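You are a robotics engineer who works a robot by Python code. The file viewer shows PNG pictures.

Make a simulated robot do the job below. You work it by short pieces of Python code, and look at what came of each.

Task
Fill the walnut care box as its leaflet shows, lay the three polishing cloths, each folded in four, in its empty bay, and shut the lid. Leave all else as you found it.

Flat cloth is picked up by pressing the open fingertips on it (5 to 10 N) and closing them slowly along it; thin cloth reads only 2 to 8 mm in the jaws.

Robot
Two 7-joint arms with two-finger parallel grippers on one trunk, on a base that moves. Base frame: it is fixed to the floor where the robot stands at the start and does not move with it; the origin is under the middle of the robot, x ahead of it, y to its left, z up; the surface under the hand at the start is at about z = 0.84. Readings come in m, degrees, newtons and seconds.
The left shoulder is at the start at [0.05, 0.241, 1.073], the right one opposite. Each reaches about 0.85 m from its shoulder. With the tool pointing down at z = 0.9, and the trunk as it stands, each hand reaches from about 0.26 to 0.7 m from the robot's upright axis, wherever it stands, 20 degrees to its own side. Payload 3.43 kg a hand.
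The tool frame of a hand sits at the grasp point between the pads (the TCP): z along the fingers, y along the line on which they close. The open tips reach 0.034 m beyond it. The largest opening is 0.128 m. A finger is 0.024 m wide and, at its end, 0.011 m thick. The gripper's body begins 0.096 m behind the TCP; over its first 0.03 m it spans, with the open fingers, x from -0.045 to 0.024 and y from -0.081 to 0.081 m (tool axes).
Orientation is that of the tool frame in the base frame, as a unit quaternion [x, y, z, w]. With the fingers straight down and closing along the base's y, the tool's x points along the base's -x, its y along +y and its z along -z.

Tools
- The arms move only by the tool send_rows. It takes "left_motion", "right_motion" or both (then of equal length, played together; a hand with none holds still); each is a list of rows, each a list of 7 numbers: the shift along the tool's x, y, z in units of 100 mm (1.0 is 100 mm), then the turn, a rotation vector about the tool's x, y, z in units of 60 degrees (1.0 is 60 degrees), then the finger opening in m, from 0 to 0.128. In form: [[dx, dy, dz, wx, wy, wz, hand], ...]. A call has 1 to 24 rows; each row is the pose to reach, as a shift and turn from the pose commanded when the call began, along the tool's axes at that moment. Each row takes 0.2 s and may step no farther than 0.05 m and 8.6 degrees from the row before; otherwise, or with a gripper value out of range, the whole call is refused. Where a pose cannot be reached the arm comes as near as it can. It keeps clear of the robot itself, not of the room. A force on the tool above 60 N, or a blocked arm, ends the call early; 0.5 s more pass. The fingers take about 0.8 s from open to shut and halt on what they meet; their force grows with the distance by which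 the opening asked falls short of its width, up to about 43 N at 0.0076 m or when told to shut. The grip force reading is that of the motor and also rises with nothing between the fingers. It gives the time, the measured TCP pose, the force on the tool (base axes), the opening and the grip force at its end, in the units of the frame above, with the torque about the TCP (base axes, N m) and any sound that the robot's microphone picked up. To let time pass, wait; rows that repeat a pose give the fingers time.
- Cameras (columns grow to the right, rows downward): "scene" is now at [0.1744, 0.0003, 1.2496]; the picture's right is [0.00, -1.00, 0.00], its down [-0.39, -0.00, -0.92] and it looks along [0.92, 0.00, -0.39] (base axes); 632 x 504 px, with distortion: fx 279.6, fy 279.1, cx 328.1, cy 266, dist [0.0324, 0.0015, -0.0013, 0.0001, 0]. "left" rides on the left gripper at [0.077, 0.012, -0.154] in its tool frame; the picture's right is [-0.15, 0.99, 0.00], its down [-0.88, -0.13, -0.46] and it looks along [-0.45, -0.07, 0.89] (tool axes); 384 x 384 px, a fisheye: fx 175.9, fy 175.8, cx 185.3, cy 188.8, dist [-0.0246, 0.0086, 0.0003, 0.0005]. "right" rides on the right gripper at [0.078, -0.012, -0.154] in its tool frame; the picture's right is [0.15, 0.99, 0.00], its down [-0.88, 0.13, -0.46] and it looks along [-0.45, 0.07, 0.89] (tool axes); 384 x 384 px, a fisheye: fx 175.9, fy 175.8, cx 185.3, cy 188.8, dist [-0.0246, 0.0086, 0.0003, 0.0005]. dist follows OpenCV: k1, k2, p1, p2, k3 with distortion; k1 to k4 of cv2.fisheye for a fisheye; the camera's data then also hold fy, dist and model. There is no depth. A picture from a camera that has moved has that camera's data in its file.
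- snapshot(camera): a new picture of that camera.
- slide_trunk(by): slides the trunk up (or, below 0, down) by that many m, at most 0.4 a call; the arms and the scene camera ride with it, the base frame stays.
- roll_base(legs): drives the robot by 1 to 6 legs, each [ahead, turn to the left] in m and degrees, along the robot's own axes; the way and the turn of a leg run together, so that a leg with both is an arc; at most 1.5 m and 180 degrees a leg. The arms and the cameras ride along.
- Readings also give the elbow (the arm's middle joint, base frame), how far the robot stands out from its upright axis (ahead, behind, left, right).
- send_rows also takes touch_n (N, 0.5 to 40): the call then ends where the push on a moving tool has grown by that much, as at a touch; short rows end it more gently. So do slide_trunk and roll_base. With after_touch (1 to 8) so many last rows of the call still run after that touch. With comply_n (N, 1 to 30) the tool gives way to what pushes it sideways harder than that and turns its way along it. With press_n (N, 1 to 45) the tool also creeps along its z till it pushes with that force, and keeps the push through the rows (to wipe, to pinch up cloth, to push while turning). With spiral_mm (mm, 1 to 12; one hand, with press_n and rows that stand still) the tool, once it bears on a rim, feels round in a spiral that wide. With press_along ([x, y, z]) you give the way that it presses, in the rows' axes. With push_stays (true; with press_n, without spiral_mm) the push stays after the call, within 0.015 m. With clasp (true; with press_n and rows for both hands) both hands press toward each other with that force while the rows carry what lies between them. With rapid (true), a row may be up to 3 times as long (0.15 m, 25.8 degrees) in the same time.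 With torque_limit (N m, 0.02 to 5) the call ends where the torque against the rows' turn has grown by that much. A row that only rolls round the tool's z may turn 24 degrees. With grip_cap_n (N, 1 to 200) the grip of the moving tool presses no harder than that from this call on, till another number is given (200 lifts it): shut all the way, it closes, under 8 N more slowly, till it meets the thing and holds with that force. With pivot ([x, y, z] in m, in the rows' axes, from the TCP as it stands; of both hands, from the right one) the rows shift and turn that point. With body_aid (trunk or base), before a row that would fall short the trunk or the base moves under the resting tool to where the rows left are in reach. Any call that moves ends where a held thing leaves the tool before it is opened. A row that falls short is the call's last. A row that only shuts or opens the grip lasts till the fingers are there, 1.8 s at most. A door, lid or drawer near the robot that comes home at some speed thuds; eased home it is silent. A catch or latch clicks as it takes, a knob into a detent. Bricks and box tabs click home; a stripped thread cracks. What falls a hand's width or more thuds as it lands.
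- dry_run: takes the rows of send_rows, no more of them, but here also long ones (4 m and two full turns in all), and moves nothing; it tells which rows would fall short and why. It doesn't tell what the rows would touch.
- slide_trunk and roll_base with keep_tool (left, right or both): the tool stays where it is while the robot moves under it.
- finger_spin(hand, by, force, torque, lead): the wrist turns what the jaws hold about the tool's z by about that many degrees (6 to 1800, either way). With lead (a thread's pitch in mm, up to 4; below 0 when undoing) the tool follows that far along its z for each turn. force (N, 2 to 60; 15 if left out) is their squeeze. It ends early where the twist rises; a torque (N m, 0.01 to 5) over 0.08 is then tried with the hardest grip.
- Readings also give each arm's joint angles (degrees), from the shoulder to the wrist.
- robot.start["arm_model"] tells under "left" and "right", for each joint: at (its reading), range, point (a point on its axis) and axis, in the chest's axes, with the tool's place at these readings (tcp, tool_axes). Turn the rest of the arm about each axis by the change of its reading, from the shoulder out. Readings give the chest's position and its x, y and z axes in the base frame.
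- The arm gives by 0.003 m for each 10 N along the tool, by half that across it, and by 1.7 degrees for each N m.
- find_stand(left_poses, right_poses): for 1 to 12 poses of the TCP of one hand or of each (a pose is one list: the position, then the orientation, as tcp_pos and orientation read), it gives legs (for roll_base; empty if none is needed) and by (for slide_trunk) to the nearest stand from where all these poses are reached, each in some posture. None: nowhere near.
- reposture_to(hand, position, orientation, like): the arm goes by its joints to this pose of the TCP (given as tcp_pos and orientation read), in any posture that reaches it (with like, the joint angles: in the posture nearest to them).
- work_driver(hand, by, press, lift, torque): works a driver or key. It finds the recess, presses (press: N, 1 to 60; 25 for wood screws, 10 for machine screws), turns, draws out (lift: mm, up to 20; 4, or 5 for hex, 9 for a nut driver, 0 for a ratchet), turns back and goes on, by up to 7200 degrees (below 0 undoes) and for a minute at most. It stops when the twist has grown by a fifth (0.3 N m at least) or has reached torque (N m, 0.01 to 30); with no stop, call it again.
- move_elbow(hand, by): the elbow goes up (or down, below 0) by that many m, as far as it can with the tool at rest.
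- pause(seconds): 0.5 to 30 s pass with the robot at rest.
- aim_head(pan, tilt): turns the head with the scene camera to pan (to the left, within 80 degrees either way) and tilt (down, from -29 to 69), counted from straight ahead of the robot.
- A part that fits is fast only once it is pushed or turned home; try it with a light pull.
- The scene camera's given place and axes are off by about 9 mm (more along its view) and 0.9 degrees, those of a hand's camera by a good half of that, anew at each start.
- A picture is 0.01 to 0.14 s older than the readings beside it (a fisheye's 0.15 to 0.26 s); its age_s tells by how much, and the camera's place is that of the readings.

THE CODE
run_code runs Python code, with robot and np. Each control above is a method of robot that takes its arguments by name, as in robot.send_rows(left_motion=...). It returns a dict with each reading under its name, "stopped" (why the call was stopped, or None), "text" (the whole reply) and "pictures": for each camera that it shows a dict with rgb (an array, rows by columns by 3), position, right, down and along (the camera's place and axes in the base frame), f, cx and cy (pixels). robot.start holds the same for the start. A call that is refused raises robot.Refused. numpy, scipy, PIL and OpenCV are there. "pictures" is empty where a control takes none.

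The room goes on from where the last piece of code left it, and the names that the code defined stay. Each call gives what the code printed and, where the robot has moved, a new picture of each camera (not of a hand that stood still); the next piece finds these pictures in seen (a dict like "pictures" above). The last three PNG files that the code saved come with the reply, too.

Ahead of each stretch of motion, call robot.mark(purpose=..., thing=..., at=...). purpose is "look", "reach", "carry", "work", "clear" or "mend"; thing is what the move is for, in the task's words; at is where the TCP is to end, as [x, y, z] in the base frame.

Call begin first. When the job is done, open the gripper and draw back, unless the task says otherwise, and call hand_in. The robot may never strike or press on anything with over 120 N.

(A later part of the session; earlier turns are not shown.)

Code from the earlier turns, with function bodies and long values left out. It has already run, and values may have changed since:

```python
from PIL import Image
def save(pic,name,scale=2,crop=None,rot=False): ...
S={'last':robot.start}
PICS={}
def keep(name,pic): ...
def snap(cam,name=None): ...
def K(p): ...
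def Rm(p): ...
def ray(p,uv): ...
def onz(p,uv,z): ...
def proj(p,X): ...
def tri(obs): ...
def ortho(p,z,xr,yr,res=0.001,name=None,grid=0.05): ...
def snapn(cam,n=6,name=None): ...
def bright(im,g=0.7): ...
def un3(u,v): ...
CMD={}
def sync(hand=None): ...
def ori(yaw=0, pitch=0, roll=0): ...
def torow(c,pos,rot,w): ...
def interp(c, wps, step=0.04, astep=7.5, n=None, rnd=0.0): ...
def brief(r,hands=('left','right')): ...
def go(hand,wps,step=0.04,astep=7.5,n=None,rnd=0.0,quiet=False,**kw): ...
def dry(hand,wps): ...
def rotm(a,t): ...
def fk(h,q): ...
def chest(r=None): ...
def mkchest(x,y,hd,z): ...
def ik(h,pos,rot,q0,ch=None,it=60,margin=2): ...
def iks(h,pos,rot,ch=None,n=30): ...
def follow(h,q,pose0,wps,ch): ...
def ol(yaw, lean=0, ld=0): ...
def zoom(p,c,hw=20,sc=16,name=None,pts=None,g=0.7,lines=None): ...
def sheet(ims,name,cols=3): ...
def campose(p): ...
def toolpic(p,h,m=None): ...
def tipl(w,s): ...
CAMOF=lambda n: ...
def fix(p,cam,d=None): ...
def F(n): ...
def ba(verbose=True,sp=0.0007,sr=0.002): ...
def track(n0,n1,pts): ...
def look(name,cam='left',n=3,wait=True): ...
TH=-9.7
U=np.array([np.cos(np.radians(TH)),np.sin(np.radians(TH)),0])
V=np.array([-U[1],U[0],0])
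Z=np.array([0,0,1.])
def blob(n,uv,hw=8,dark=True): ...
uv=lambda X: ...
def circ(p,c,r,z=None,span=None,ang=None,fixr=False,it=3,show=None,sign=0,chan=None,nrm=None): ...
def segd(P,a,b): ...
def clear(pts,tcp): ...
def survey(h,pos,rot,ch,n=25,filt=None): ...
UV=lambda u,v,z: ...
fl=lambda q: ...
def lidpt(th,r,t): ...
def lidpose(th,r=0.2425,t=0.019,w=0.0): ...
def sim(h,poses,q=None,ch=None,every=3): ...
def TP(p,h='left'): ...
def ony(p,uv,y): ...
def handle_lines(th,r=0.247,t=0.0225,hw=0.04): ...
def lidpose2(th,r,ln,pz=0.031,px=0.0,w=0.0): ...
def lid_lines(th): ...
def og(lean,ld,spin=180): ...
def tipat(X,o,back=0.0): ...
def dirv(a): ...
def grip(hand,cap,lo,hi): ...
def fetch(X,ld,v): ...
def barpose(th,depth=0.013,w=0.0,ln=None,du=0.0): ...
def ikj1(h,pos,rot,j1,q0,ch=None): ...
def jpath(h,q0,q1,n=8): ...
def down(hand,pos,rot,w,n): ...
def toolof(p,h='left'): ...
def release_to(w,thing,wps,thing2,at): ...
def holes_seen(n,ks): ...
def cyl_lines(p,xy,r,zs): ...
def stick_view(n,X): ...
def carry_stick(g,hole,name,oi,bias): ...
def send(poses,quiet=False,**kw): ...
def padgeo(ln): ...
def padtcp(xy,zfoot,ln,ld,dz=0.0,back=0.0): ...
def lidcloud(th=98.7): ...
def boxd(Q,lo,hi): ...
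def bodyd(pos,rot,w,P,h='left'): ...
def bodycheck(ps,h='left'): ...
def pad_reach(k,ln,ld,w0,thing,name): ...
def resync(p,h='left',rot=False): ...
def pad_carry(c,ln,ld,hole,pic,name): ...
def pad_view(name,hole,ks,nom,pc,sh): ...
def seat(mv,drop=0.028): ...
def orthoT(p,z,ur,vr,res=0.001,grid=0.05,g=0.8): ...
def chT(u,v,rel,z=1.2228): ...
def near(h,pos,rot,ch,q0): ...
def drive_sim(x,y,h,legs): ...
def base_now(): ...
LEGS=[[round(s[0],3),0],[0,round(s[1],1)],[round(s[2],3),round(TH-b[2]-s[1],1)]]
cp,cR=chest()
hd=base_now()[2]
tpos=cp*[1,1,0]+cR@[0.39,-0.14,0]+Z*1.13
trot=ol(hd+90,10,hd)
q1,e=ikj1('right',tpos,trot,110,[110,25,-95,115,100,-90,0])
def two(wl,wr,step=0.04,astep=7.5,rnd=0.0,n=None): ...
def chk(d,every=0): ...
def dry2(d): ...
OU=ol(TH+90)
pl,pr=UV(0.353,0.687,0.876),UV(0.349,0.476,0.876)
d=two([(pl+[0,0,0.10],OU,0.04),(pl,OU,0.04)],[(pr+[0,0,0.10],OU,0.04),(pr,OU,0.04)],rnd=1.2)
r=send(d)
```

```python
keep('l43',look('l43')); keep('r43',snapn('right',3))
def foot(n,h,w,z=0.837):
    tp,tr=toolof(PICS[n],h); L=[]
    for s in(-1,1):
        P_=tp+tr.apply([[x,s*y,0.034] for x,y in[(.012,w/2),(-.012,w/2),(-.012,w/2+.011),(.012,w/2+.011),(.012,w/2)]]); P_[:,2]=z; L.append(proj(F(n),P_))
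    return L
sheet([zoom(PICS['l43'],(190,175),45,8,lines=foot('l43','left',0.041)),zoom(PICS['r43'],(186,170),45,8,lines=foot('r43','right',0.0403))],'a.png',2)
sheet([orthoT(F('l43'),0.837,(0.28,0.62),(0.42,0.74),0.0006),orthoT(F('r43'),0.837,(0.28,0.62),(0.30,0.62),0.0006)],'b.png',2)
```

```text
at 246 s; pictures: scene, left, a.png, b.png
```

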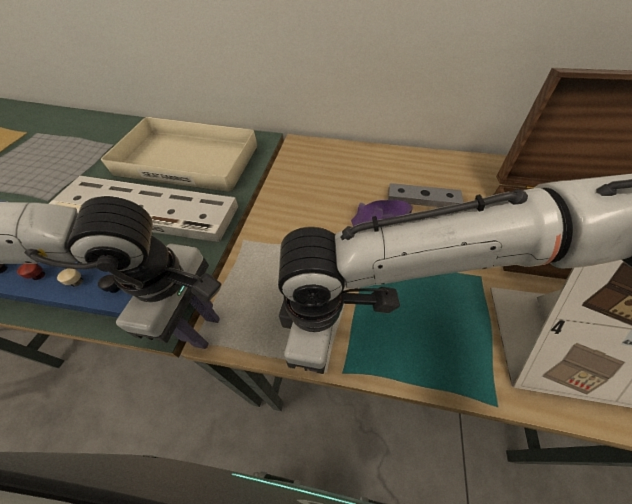

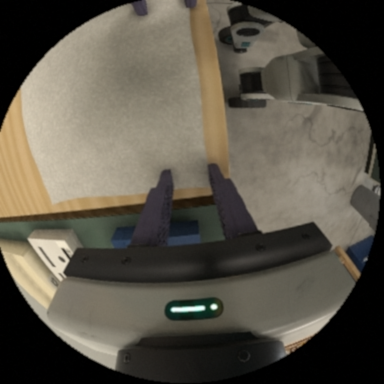

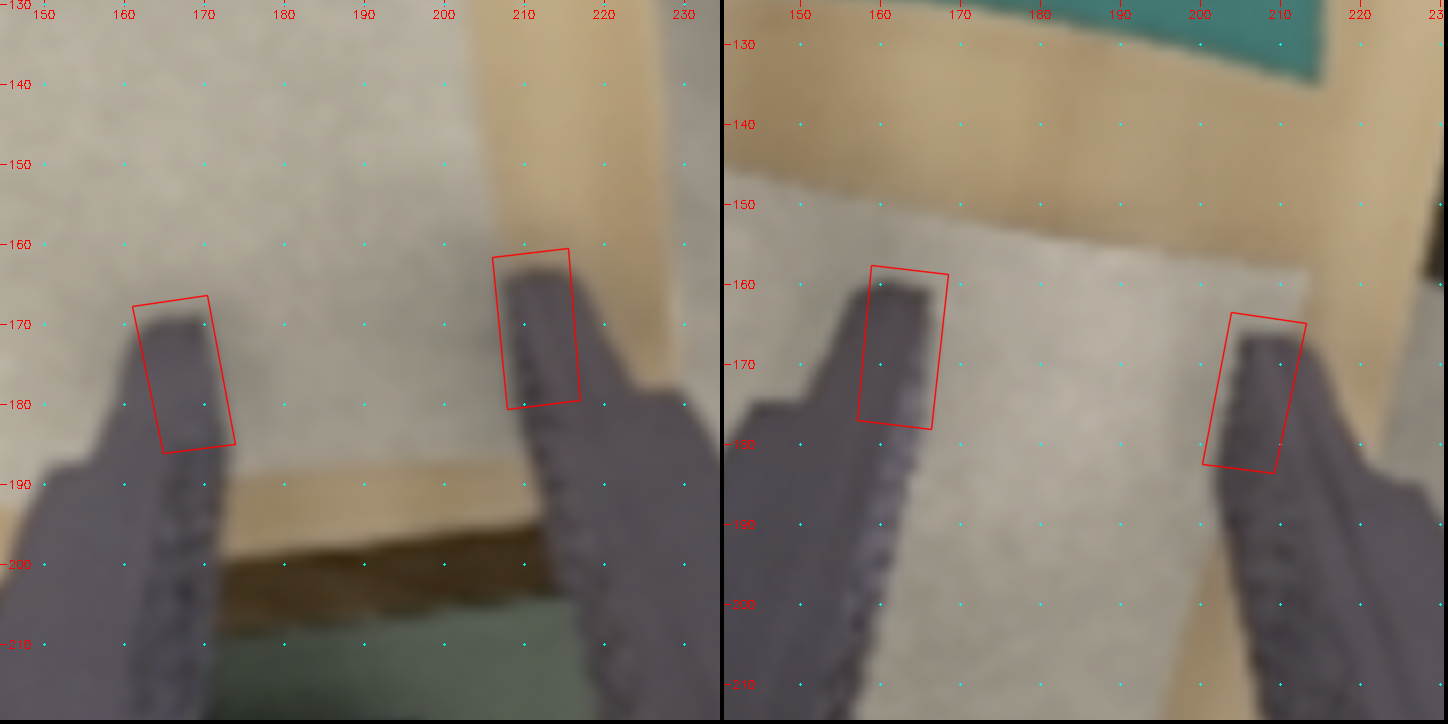

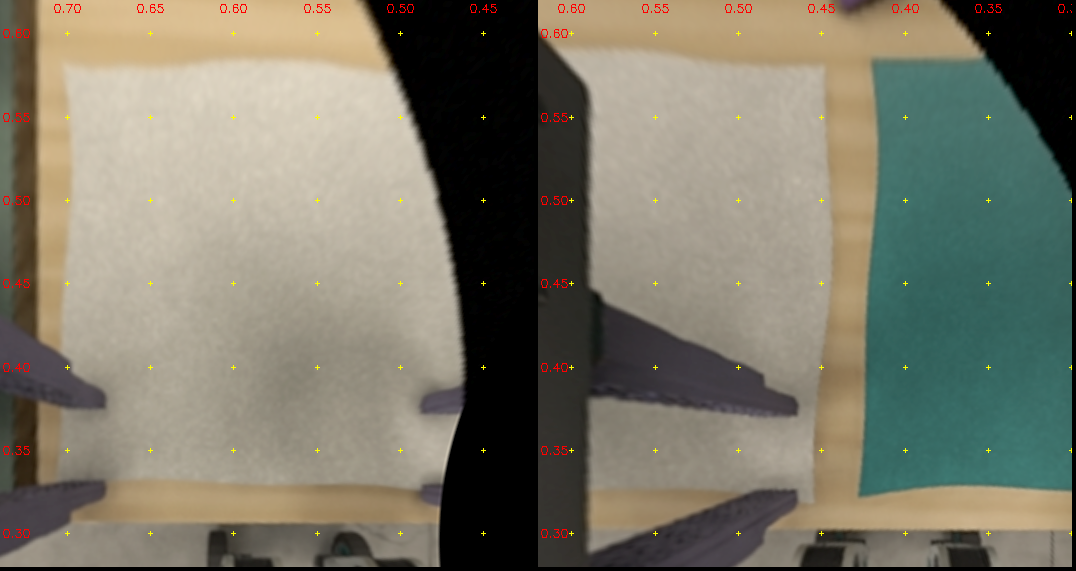

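```python
pl=pl+0.007*U; pr=pr+0.004*U
robot.mark(purpose='work',thing='white polishing cloth, pinching its near corners',at=(pl-[0,0,0.006]).tolist())
r=send({'left':[(pl,OU,0.04)]*4,'right':[(pr,OU,0.04)]*4},press_n=7,grip_cap_n=200)
ws=[0.04,0.035,0.03,0.025,0.02,0.015,0.0,0.0,0.0]
r=send({h:[(CMD[h][0],OU,w) for w in ws] for h in('left','right')},press_n=7)
keep('l44',snapn('left',2)); keep('r44',snapn('right',2))
sheet([zoom(PICS['l44'],(190,165),60,6),zoom(PICS['r44'],(186,170),60,6)],'a.png',2)
```

```text
t 246.6 stopped None
left [0.4692, 0.6162, 0.8753] [-0.644, 0.765, -0.001, -0.001] F [-3.0, 3.1, 8.4] T [-0.35, -0.19, 0.25] w 0.0391 g 0.0 q [80.7, 69.1, -105.6, 130.3, -108.6, 73.9, -25.2] elb [0.376, 0.888, 1.2]
right [0.4275, 0.4101, 0.8753] [-0.643, 0.765, 0.001, -0.001] F [-1.6, 1.0, 7.5] T [-0.19, 0.1, 0.03] w 0.0403 g 0.1 q [83.3, 0.6, -105.2, 101.0, 80.4, -76.4, 12.0] elb [0.42, 0.119, 1.185]
  > left joints allow a turn about the tool's z of: [150.0, -200.0]
  > right joints allow a turn about the tool's z of: [180.0, -180.0]
t 250.4 stopped None
left [0.4701, 0.6159, 0.8753] [-0.646, 0.763, -0.001, 0.002] F [-0.2, 2.1, 7.6] T [-0.43, -0.26, 0.0] w 0.0023 g 42.4 q [80.5, 69.0, -105.4, 130.4, -109.1, 74.1, -24.6] elb [0.3769, 0.888, 1.199]
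right [0.4277, 0.4101, 0.8753] [-0.647, 0.762, -0.003, 0.002] F [-2.1, 1.2, 6.6] T [-0.04, -0.21, -0.06] w 0.0023 g 43.1 q [83.4, 0.5, -105.3, 101.4, 79.9, -76.5, 12.0] elb [0.42, 0.119, 1.185]
  > left joints allow a turn about the tool's z of: [150.0, -200.0]
  > right joints allow a turn about the tool's z of: [180.0, -180.0]
at 250 s; pictures: scene, right, left, a.png
```

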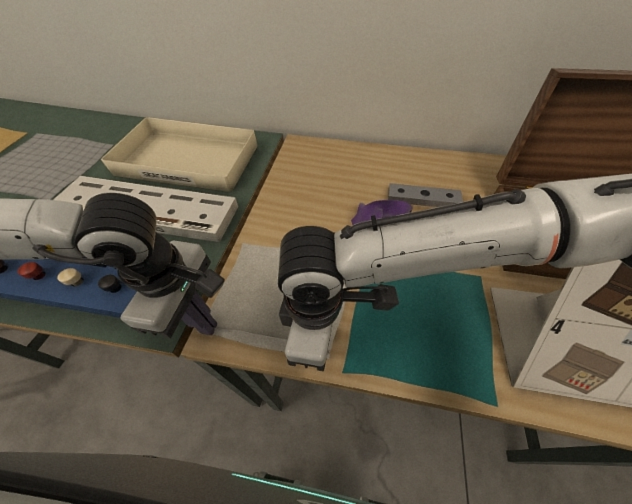

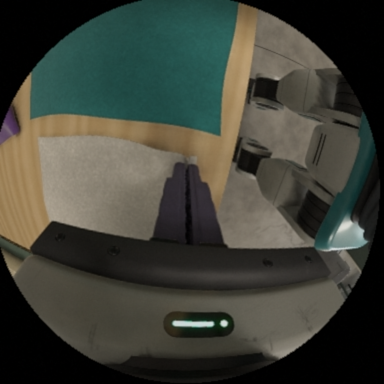

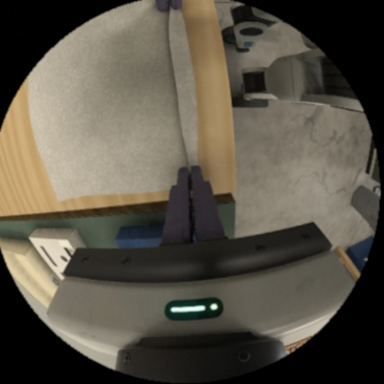

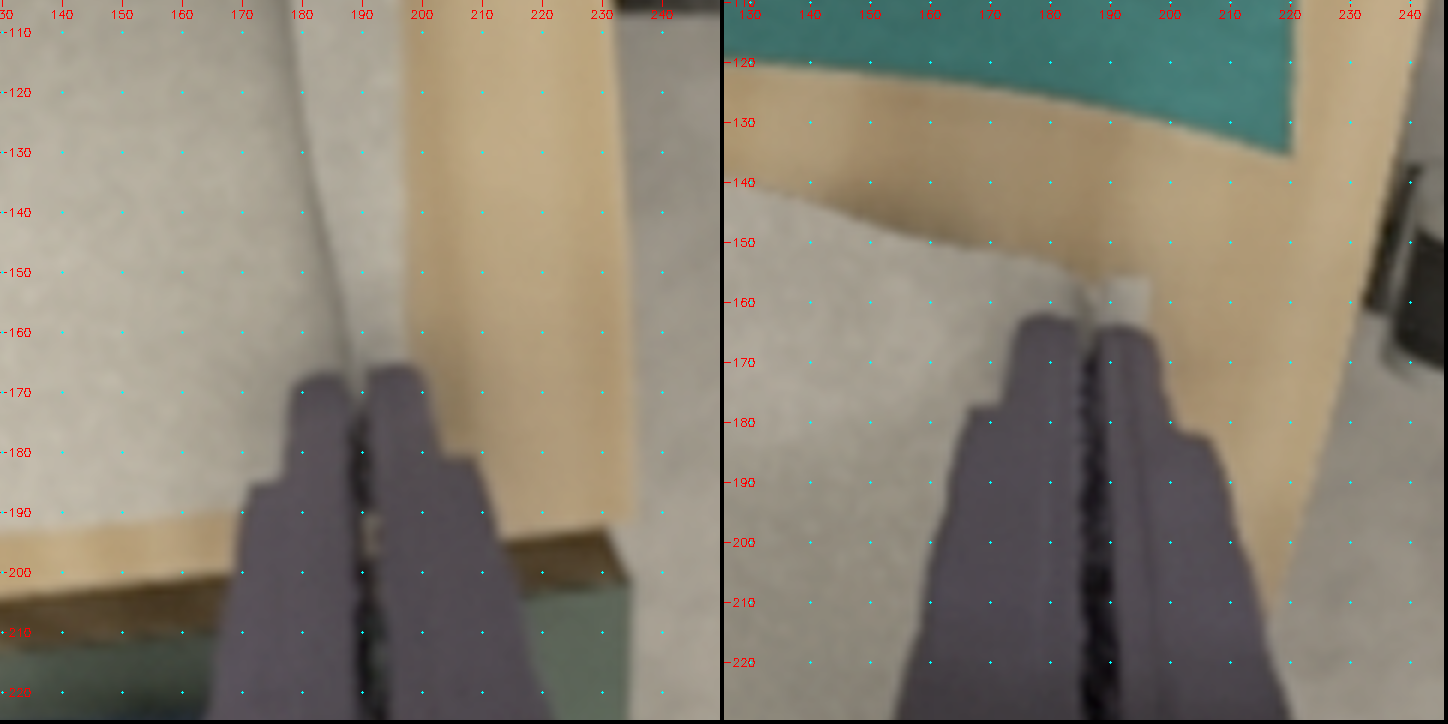

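```python
ZC=0.8753
def uvz(X): return np.array([X@U,X@V,X[2]])
for h in('left','right'): CMD[h][1]=OU; CMD[h][2]=0.0
a0={h:uvz(CMD[h][0]) for h in('left','right')}; print(a0)
Image.fromarray(orthoT(F('l44'),0.84,(0.28,0.62),(0.42,0.74),0.0006)).save('b.png')
robot.mark(purpose='work',thing='white polishing cloth, first fold',at=UV(0.51,0.687,0.885).tolist())
arc=[(0.003,0.015),(0.012,0.035),(0.027,0.053),(0.047,0.067),(0.07,0.074),(0.09,0.075)]
r=send({h:[(UV(a0[h][0]+du,a0[h][1],ZC+dz),OU,0.0) for du,dz in arc] for h in a0})
keep('l45',look('l45')); keep('r45',snapn('right',2)); keep('s45',snapn('scene',2))
sheet([zoom(PICS['l45'],(190,115),(110,110),3),zoom(PICS['r45'],(186,170),(110,110),3)],'a.png',2)
zoom(PICS['s45'],(265,290),(110,90),5,'c.png')
```

```text
{'left': array([0.3596, 0.6863, 0.8753]), 'right': array([0.3525, 0.4763, 0.8753])}
t 252.2 stopped None
left [0.5587, 0.6009, 0.9485] [-0.645, 0.764, 0.0, 0.0] F [-0.3, 0.8, -1.2] T [-0.38, -0.07, 0.1] w 0.0023 g 41.9 q [88.4, 61.3, -96.1, 115.1, -93.9, 83.6, -35.1] elb [0.412, 0.861, 1.219]
right [0.516, 0.3948, 0.9461] [-0.647, 0.762, -0.004, 0.001] F [-0.5, 0.5, -0.5] T [0.03, -0.06, 0.13] w 0.0023 g 42.9 q [89.0, 1.9, -96.8, 87.8, 88.9, -83.3, -4.9] elb [0.422, 0.112, 1.218]
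  > left joints allow a turn about the tool's z of: [130.0, -200.0]
  > right joints allow a turn about the tool's z of: [180.0, -160.0]
at 253 s; pictures: scene, right, left, b.png, a.png, c.png
```

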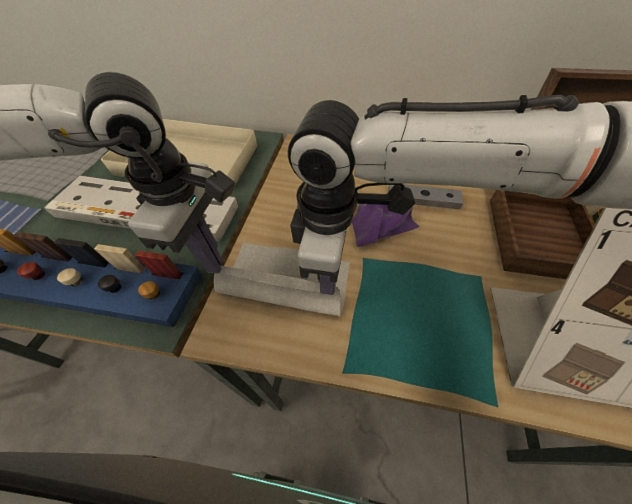

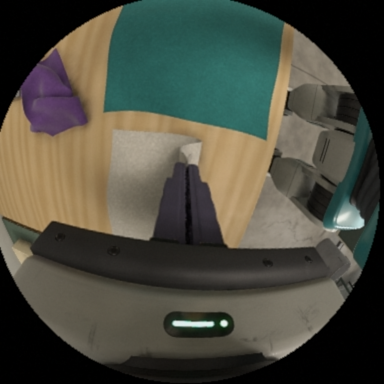

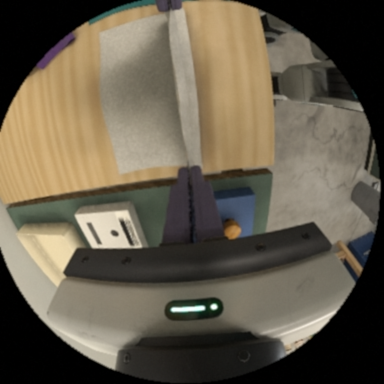

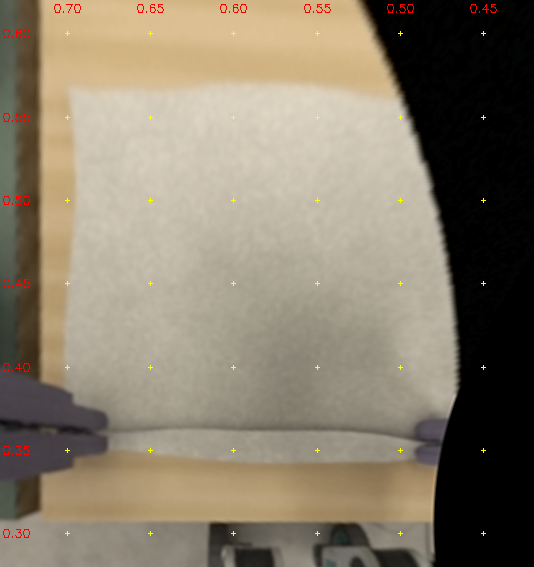

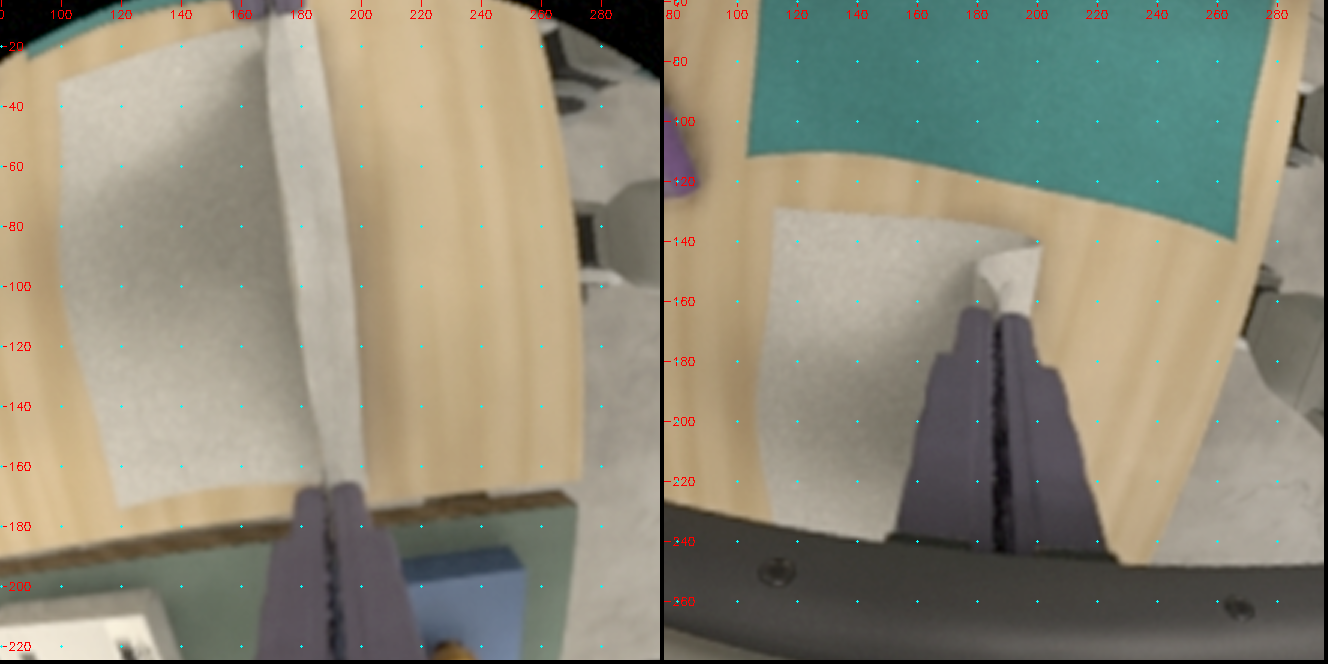

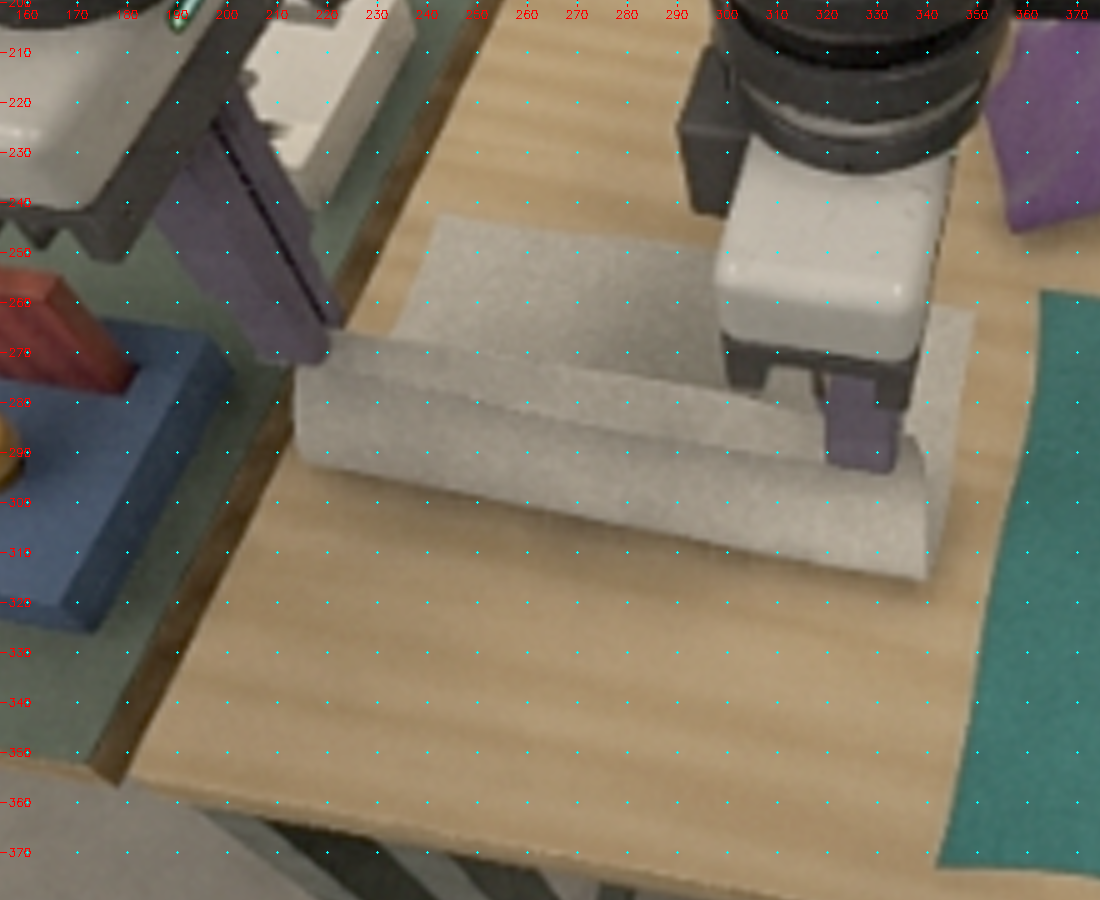

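```python
def tipT(u,v,hgt,ln=0,yaw=90):
    o=ol(TH+yaw,ln,TH); return tipat(UV(u,v,ZC-0.034+hgt),o),o
seq=[(0.47,0.068,-3),(0.49,0.056,-6),(0.507,0.04,-9),(0.518,0.024,-12),(0.521,0.014,-12)]
d={'left':[(*tipT(u+0.002,0.682,hg,ln),0.0) for u,hg,ln in seq],'right':[(*tipT(u-0.004,0.471,hg,ln),0.0) for u,hg,ln in seq]}
chk(d); dry2(d)
r=send(d)
keep('l46a',snapn('left',1)); keep('s46a',snapn('scene',1))
r=send({h:[(CMD[h][0],CMD[h][1],0.045)] for h in d})
keep('l46',look('l46')); keep('r46',snapn('right',2)); keep('s46',snapn('scene',2))
sheet([zoom(PICS['l46a'],(190,115),(90,110),3),zoom(PICS['l46'],(190,115),(90,110),3),zoom(PICS['r46'],(186,170),(90,110),3)],'a.png',3)
zoom(PICS['s46'],(285,275),(80,55),8,'c.png')
```

```text
left min clearance [0.65  0.529 0.525] max err 0.0 end q [ 82.  41. -98.  78. -86.  86. -53.]
body: lid 0.525 leaflet 0.413
right min clearance [0.15  0.149 0.314] max err 0.0001 end q [ 80. -10. -96.  45.  96. -87. -37.]
body: lid 0.346 leaflet 0.202
every row is in reach
t 254.2 stopped None
left [0.6376, 0.5835, 0.8863] [-0.643, 0.759, 0.081, -0.066] F [1.3, 0.8, -1.6] T [-0.44, 0.21, 0.12] w 0.0023 g 41.3 q [83.0, 41.4, -98.8, 78.0, -85.3, 85.4, -53.0] elb [0.475, 0.776, 1.192]
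right [0.5954, 0.3762, 0.8884] [-0.641, 0.76, 0.083, -0.065] F [0.1, 0.9, -0.8] T [0.11, 0.02, 0.18] w 0.0023 g 43.2 q [80.3, -9.1, -96.0, 45.4, 96.4, -86.9, -36.6] elb [0.421, 0.172, 1.172]
  > left joints allow a turn about the tool's z of: [110.0, -220.0]
  > right joints allow a turn about the tool's z of: [210.0, -130.0]
t 255.4 stopped None
left [0.6376, 0.5839, 0.8863] [-0.643, 0.759, 0.08, -0.065] F [0.0, 2.4, -2.0] T [-0.59, -0.12, 0.13] w 0.0448 g 0.1 q [83.0, 41.5, -98.8, 78.1, -85.3, 85.3, -53.0] elb [0.475, 0.776, 1.192]
right [0.5961, 0.3761, 0.8885] [-0.641, 0.76, 0.085, -0.067] F [0.4, 0.3, -0.7] T [-0.09, 0.18, 0.18] w 0.0452 g 0.0 q [80.2, -9.5, -95.9, 44.3, 96.5, -87.3, -37.2] elb [0.42, 0.174, 1.171]
  > left joints allow a turn about the tool's z of: [110.0, -220.0]
  > right joints allow a turn about the tool's z of: [210.0, -130.0]
at 256 s; pictures: scene, right, left, a.png, c.png
```

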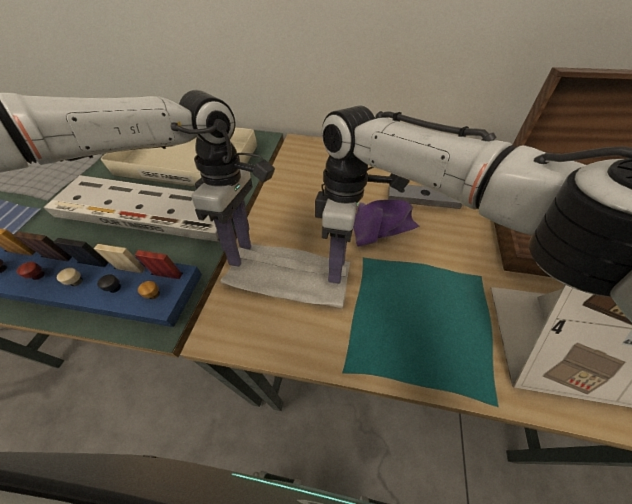

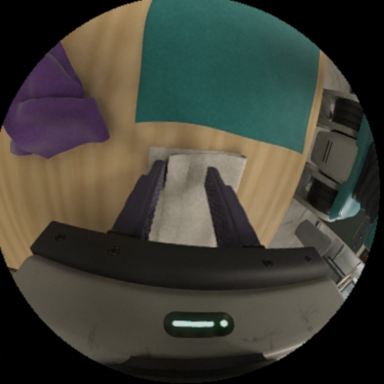

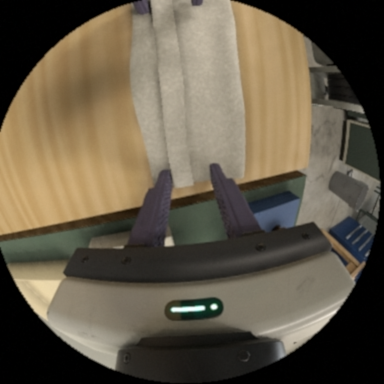

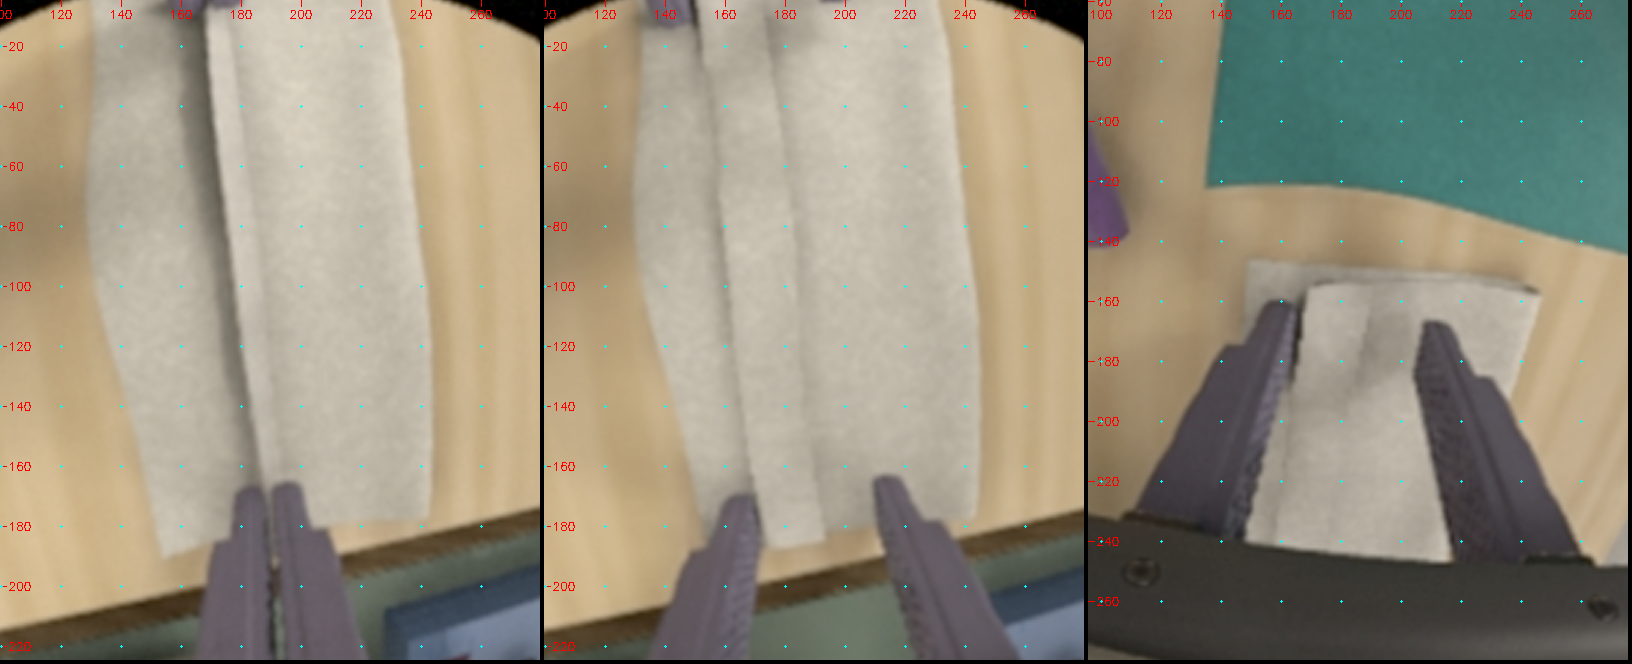

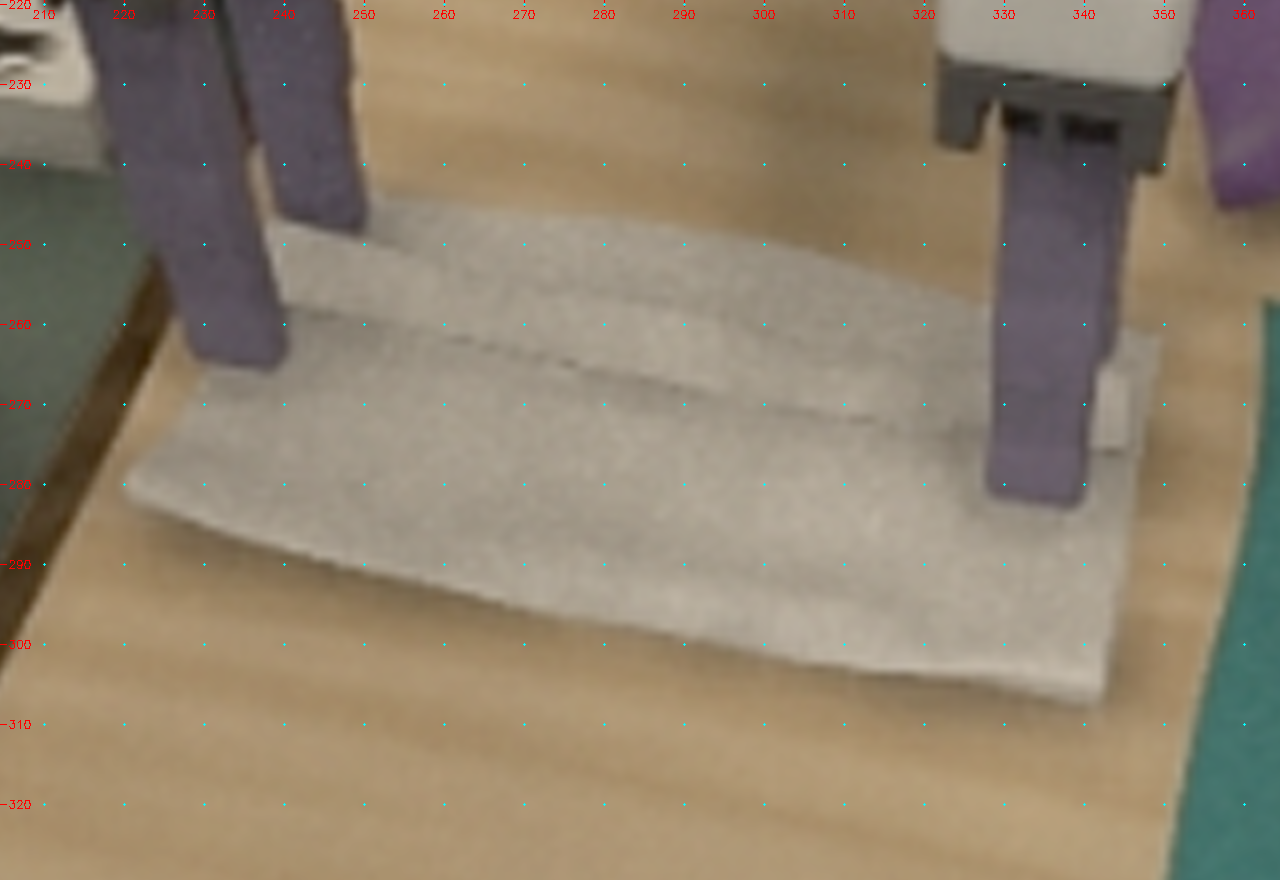

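```python
def enh(im,lo=2,hi=99.5):
    g=im.astype(float); a,b=np.percentile(g.mean(2),[lo,hi]); return np.clip((g-a)/(b-a)*255,0,255).astype(np.uint8)
def orthoE(n,z,ur,vr,res=0.0005,lo=8): 
    q=dict(F(n)); im=orthoT(q,z,ur,vr,res,grid=0); g=im.astype(float); a,b=np.percentile(g.mean(2),[lo,99.5]); q['rgb']=np.clip((bright(q['rgb'],0.8).astype(float)-a)/(b-a)*255,0,255).astype(np.uint8); return orthoT(q,z,ur,vr,res,g=1.0)
sheet([orthoE('l46',0.845,(0.39,0.61),(0.43,0.73),lo=25),orthoE('r46',0.845,(0.39,0.61),(0.40,0.60),lo=35),orthoE('s46',0.845,(0.39,0.61),(0.43,0.73),lo=15)],'a.png',2)
```

```text
at 256 s; pictures: a.png
```

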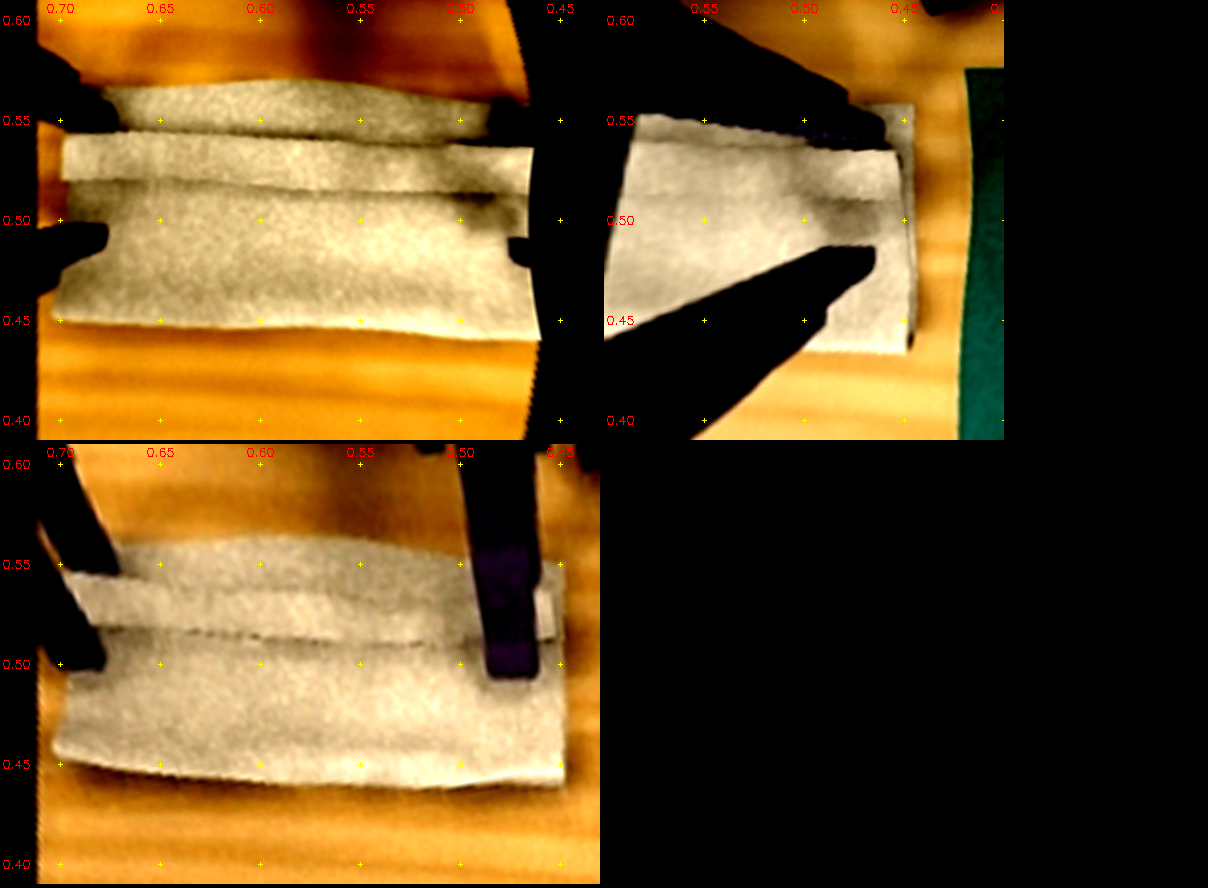

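```python
robot.mark(purpose='mend',thing='white polishing cloth, turned-back edge',at=UV(0.492,0.68,0.878).tolist())
P2={'left':(0.492,0.680),'right':(0.485,0.472)}
d={h:interp(CMD[h],[(*tipT(P2[h][0]+0.02,P2[h][1],0.028,-6),0.04),(*tipT(*P2[h],0.016),0.04),(*tipT(*P2[h],0.006),0.04)],n=4,rnd=0.3) for h in P2}
r=send(d,quiet=True)
keep('l47a',snapn('left',1))
def press_close(hands,w0,N=7,steps=None):
    r=send({h:[(CMD[h][0],CMD[h][1],w0)]*3 for h in hands},press_n=N,quiet=True); print('pressed',[(r[h+'_tcp_pos'][2],r[h+'_ft_force'][2]) for h in hands])
    return r
def pinch(hands,w0,N=7):
    rot={h:CMD[h][1] for h in hands}
    ws=[w0]*3+list(np.arange(w0-0.006,0.013,-0.006))+[0.0,0.0]
    r=send({h:[(CMD[h][0],rot[h],float(w)) for w in ws] for h in hands},press_n=N,quiet=True)
    for h in hands: CMD[h][1]=rot[h]; CMD[h][2]=0.0
    print('pinched',[(h,r[h+'_tcp_pos'][2],r[h+'_ft_force'][2],r[h+'_width']) for h in hands],r['stopped']); return r
r=pinch(['left','right'],0.04)
keep('l47',snapn('left',2)); keep('r47',snapn('right',2)); keep('s47',snapn('scene',2))
sheet([orthoE('l47a',0.845,(0.39,0.61),(0.43,0.73),lo=25),orthoE('l47',0.845,(0.39,0.61),(0.43,0.73),lo=25),orthoE('r47',0.845,(0.39,0.61),(0.40,0.60),lo=35),orthoE('s47',0.845,(0.39,0.61),(0.43,0.73),lo=15)],'a.png',2)
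```

```text
pinched [('left', 0.8784, 7.7, 0.0), ('right', 0.8769, 8.0, 0.0034)] None
at 261 s; pictures: scene, right, left, a.png
```

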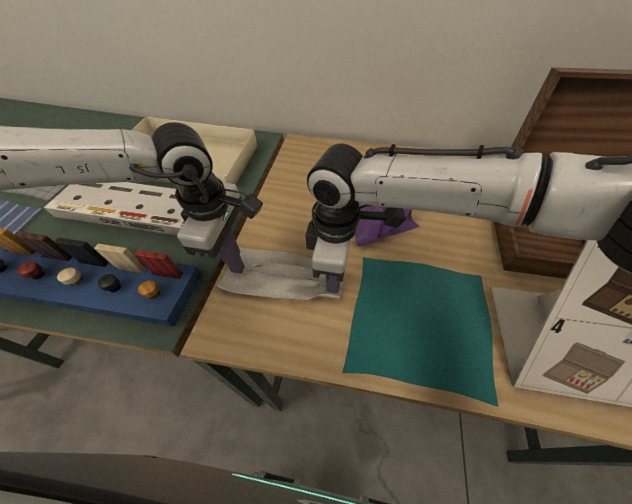

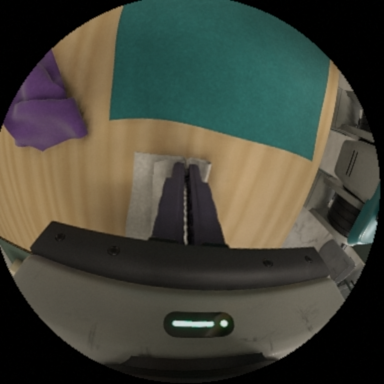

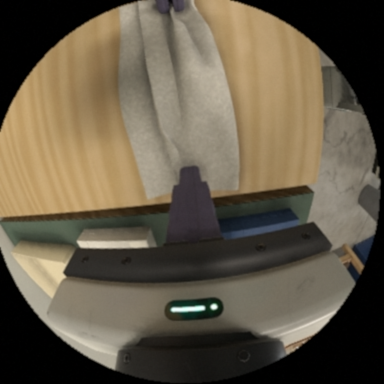

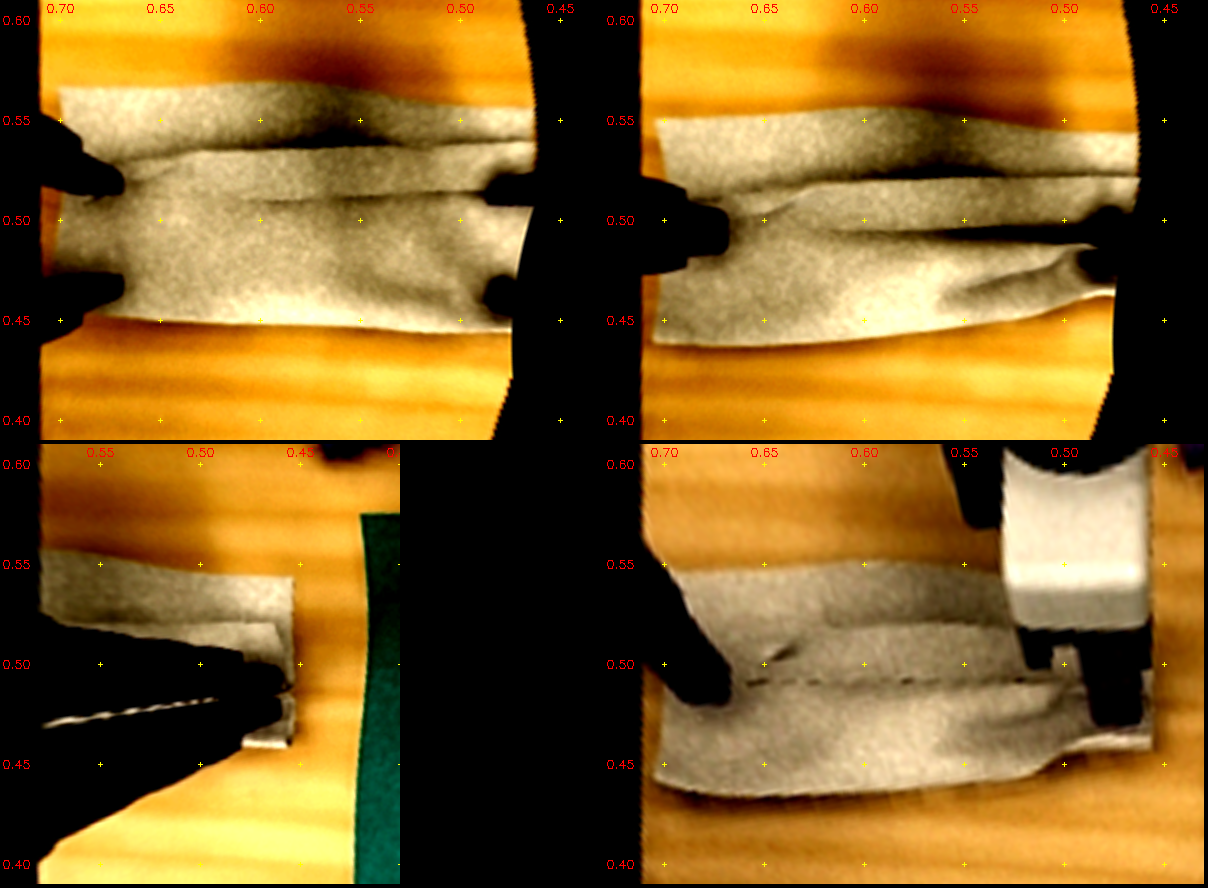

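```python
robot.mark(purpose='mend',thing='white polishing cloth, turned-back edge',at=UV(0.475,0.68,0.895).tolist())
r=send({'left':[(*tipT(0.492,0.680,0.018),0.0),(*tipT(0.478,0.680,0.022),0.04)]},quiet=True)
keep('l48',look('l48')); keep('s48',snapn('scene',3))
sheet([orthoE('l48',0.845,(0.39,0.61),(0.43,0.73),lo=25),orthoE('s48',0.845,(0.39,0.61),(0.43,0.73),lo=15),zoom(enh(PICS['l48']['rgb'],45,99.5),(190,160),(50,36),6,g=1.0)],'a.png',2)
```

```text
at 263 s; pictures: scene, left, a.png
```

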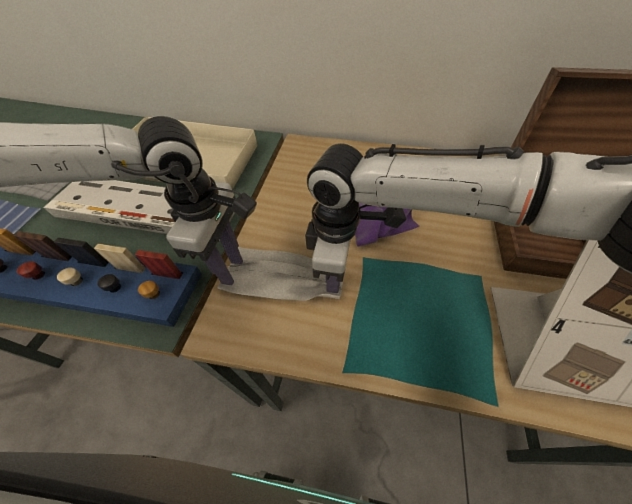

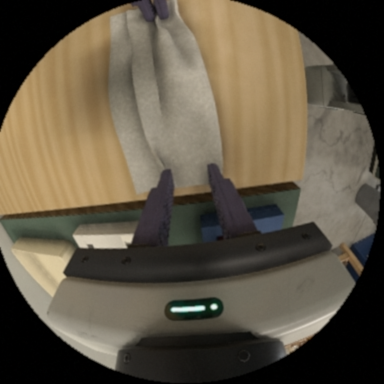

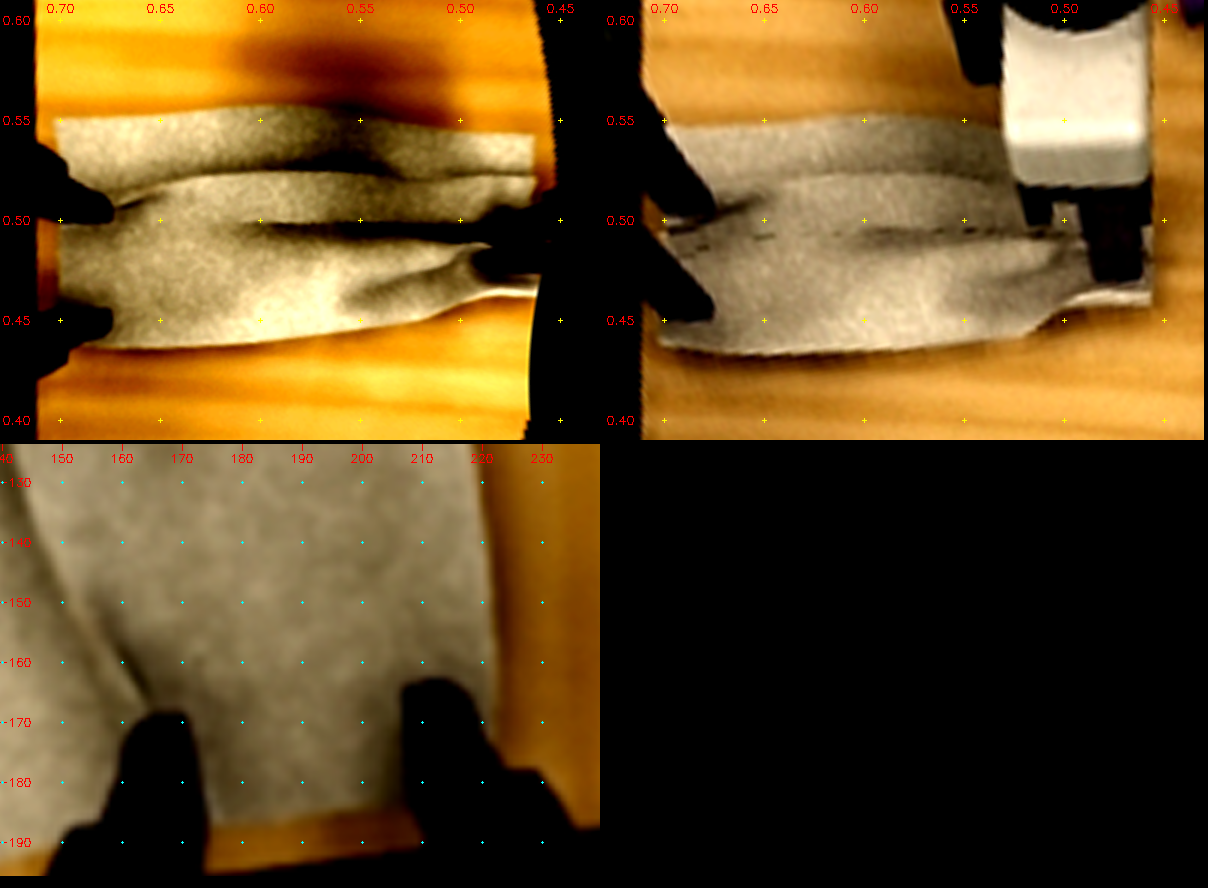

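```python
r=send({'left':[(*tipT(0.462,0.672,0.018,1),0.036),(*tipT(0.462,0.672,0.005,1),0.036)]},quiet=True)
r=pinch(['left'],0.036,10)
keep('l49',snapn('left',2)); keep('s49',snapn('scene',3))
sheet([orthoE('l49',0.845,(0.39,0.61),(0.43,0.73),lo=25),orthoE('s49',0.845,(0.39,0.61),(0.43,0.73),lo=15)],'a.png',2)
```

```text
pinched [('left', 0.8762, 8.3, 0.0027)] None
at 268 s; pictures: scene, left, a.png
```

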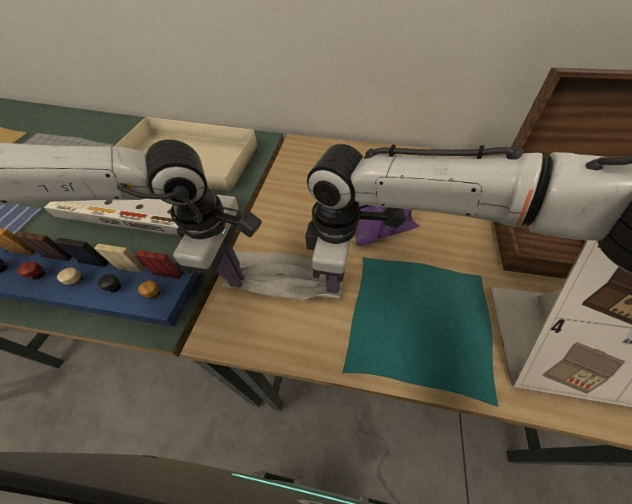

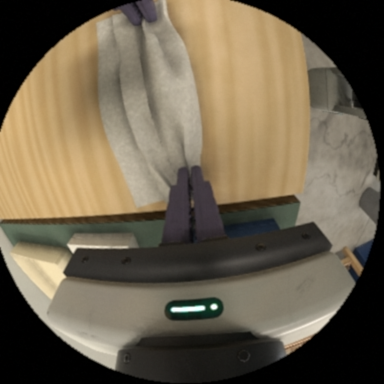

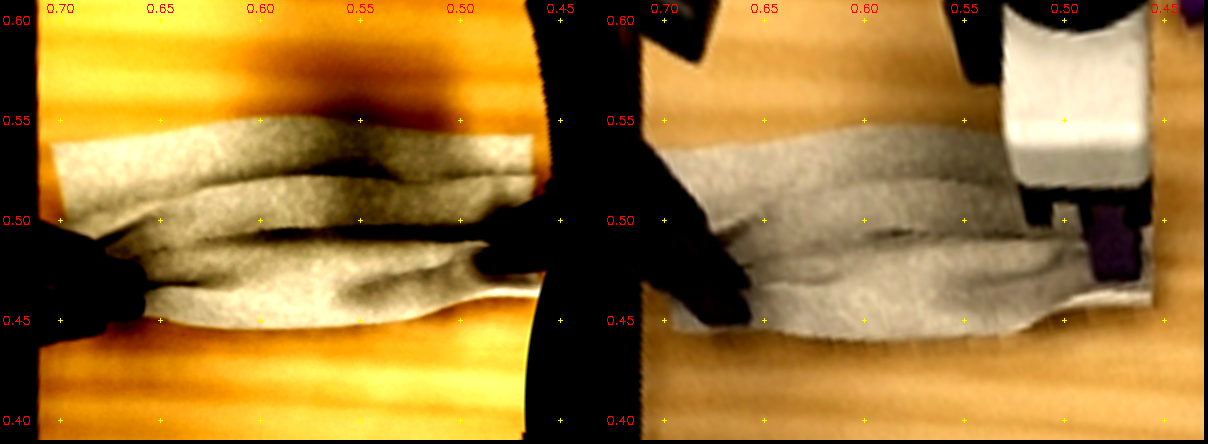

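```python
robot.mark(purpose='mend',thing='white polishing cloth, turned-back edge',at=UV(0.5,0.672,0.99).tolist())
d=two([(*tipT(0.475,0.672,0.04),0.0),(*tipT(0.51,0.672,0.125),0.0)],[(*tipT(0.49,0.472,0.03),0.0),(*tipT(0.51,0.474,0.10),0.0)],step=0.025,rnd=0.7)
r=send(d)
keep('l50',look('l50')); keep('r50',snapn('right',2)); keep('s50',snapn('scene',3))
sheet([zoom(enh(PICS['l50']['rgb'],30,99.5),(190,110),(70,110),3,g=1),zoom(enh(PICS['r50']['rgb'],30,99.5),(186,170),(70,110),3,g=1)],'a.png',2)
zoom(enh(PICS['s50']['rgb'],10,99.5),(275,255),(90,60),7,'c.png',g=1)
```

```text
t 269.7 stopped None
left [0.6151, 0.5771, 0.9951] [-0.645, 0.764, 0.0, 0.0] F [-0.2, 2.3, 0.3] T [-0.49, 0.0, 0.07] w 0.0027 g 34.6 q [92.5, 52.3, -92.0, 101.4, -88.5, 89.7, -40.3] elb [0.445, 0.825, 1.232]
right [0.5827, 0.3805, 0.9707] [-0.644, 0.765, 0.003, 0.0] F [-0.2, 1.4, -1.3] T [-0.16, 0.06, -0.09] w 0.0034 g 43.0 q [91.5, -0.7, -95.5, 71.3, 93.6, -85.2, -18.7] elb [0.424, 0.126, 1.23]
  > left joints allow a turn about the tool's z of: [130.0, -210.0]
  > right joints allow a turn about the tool's z of: [190.0, -150.0]
at 271 s; pictures: scene, right, left, a.png, c.png
```

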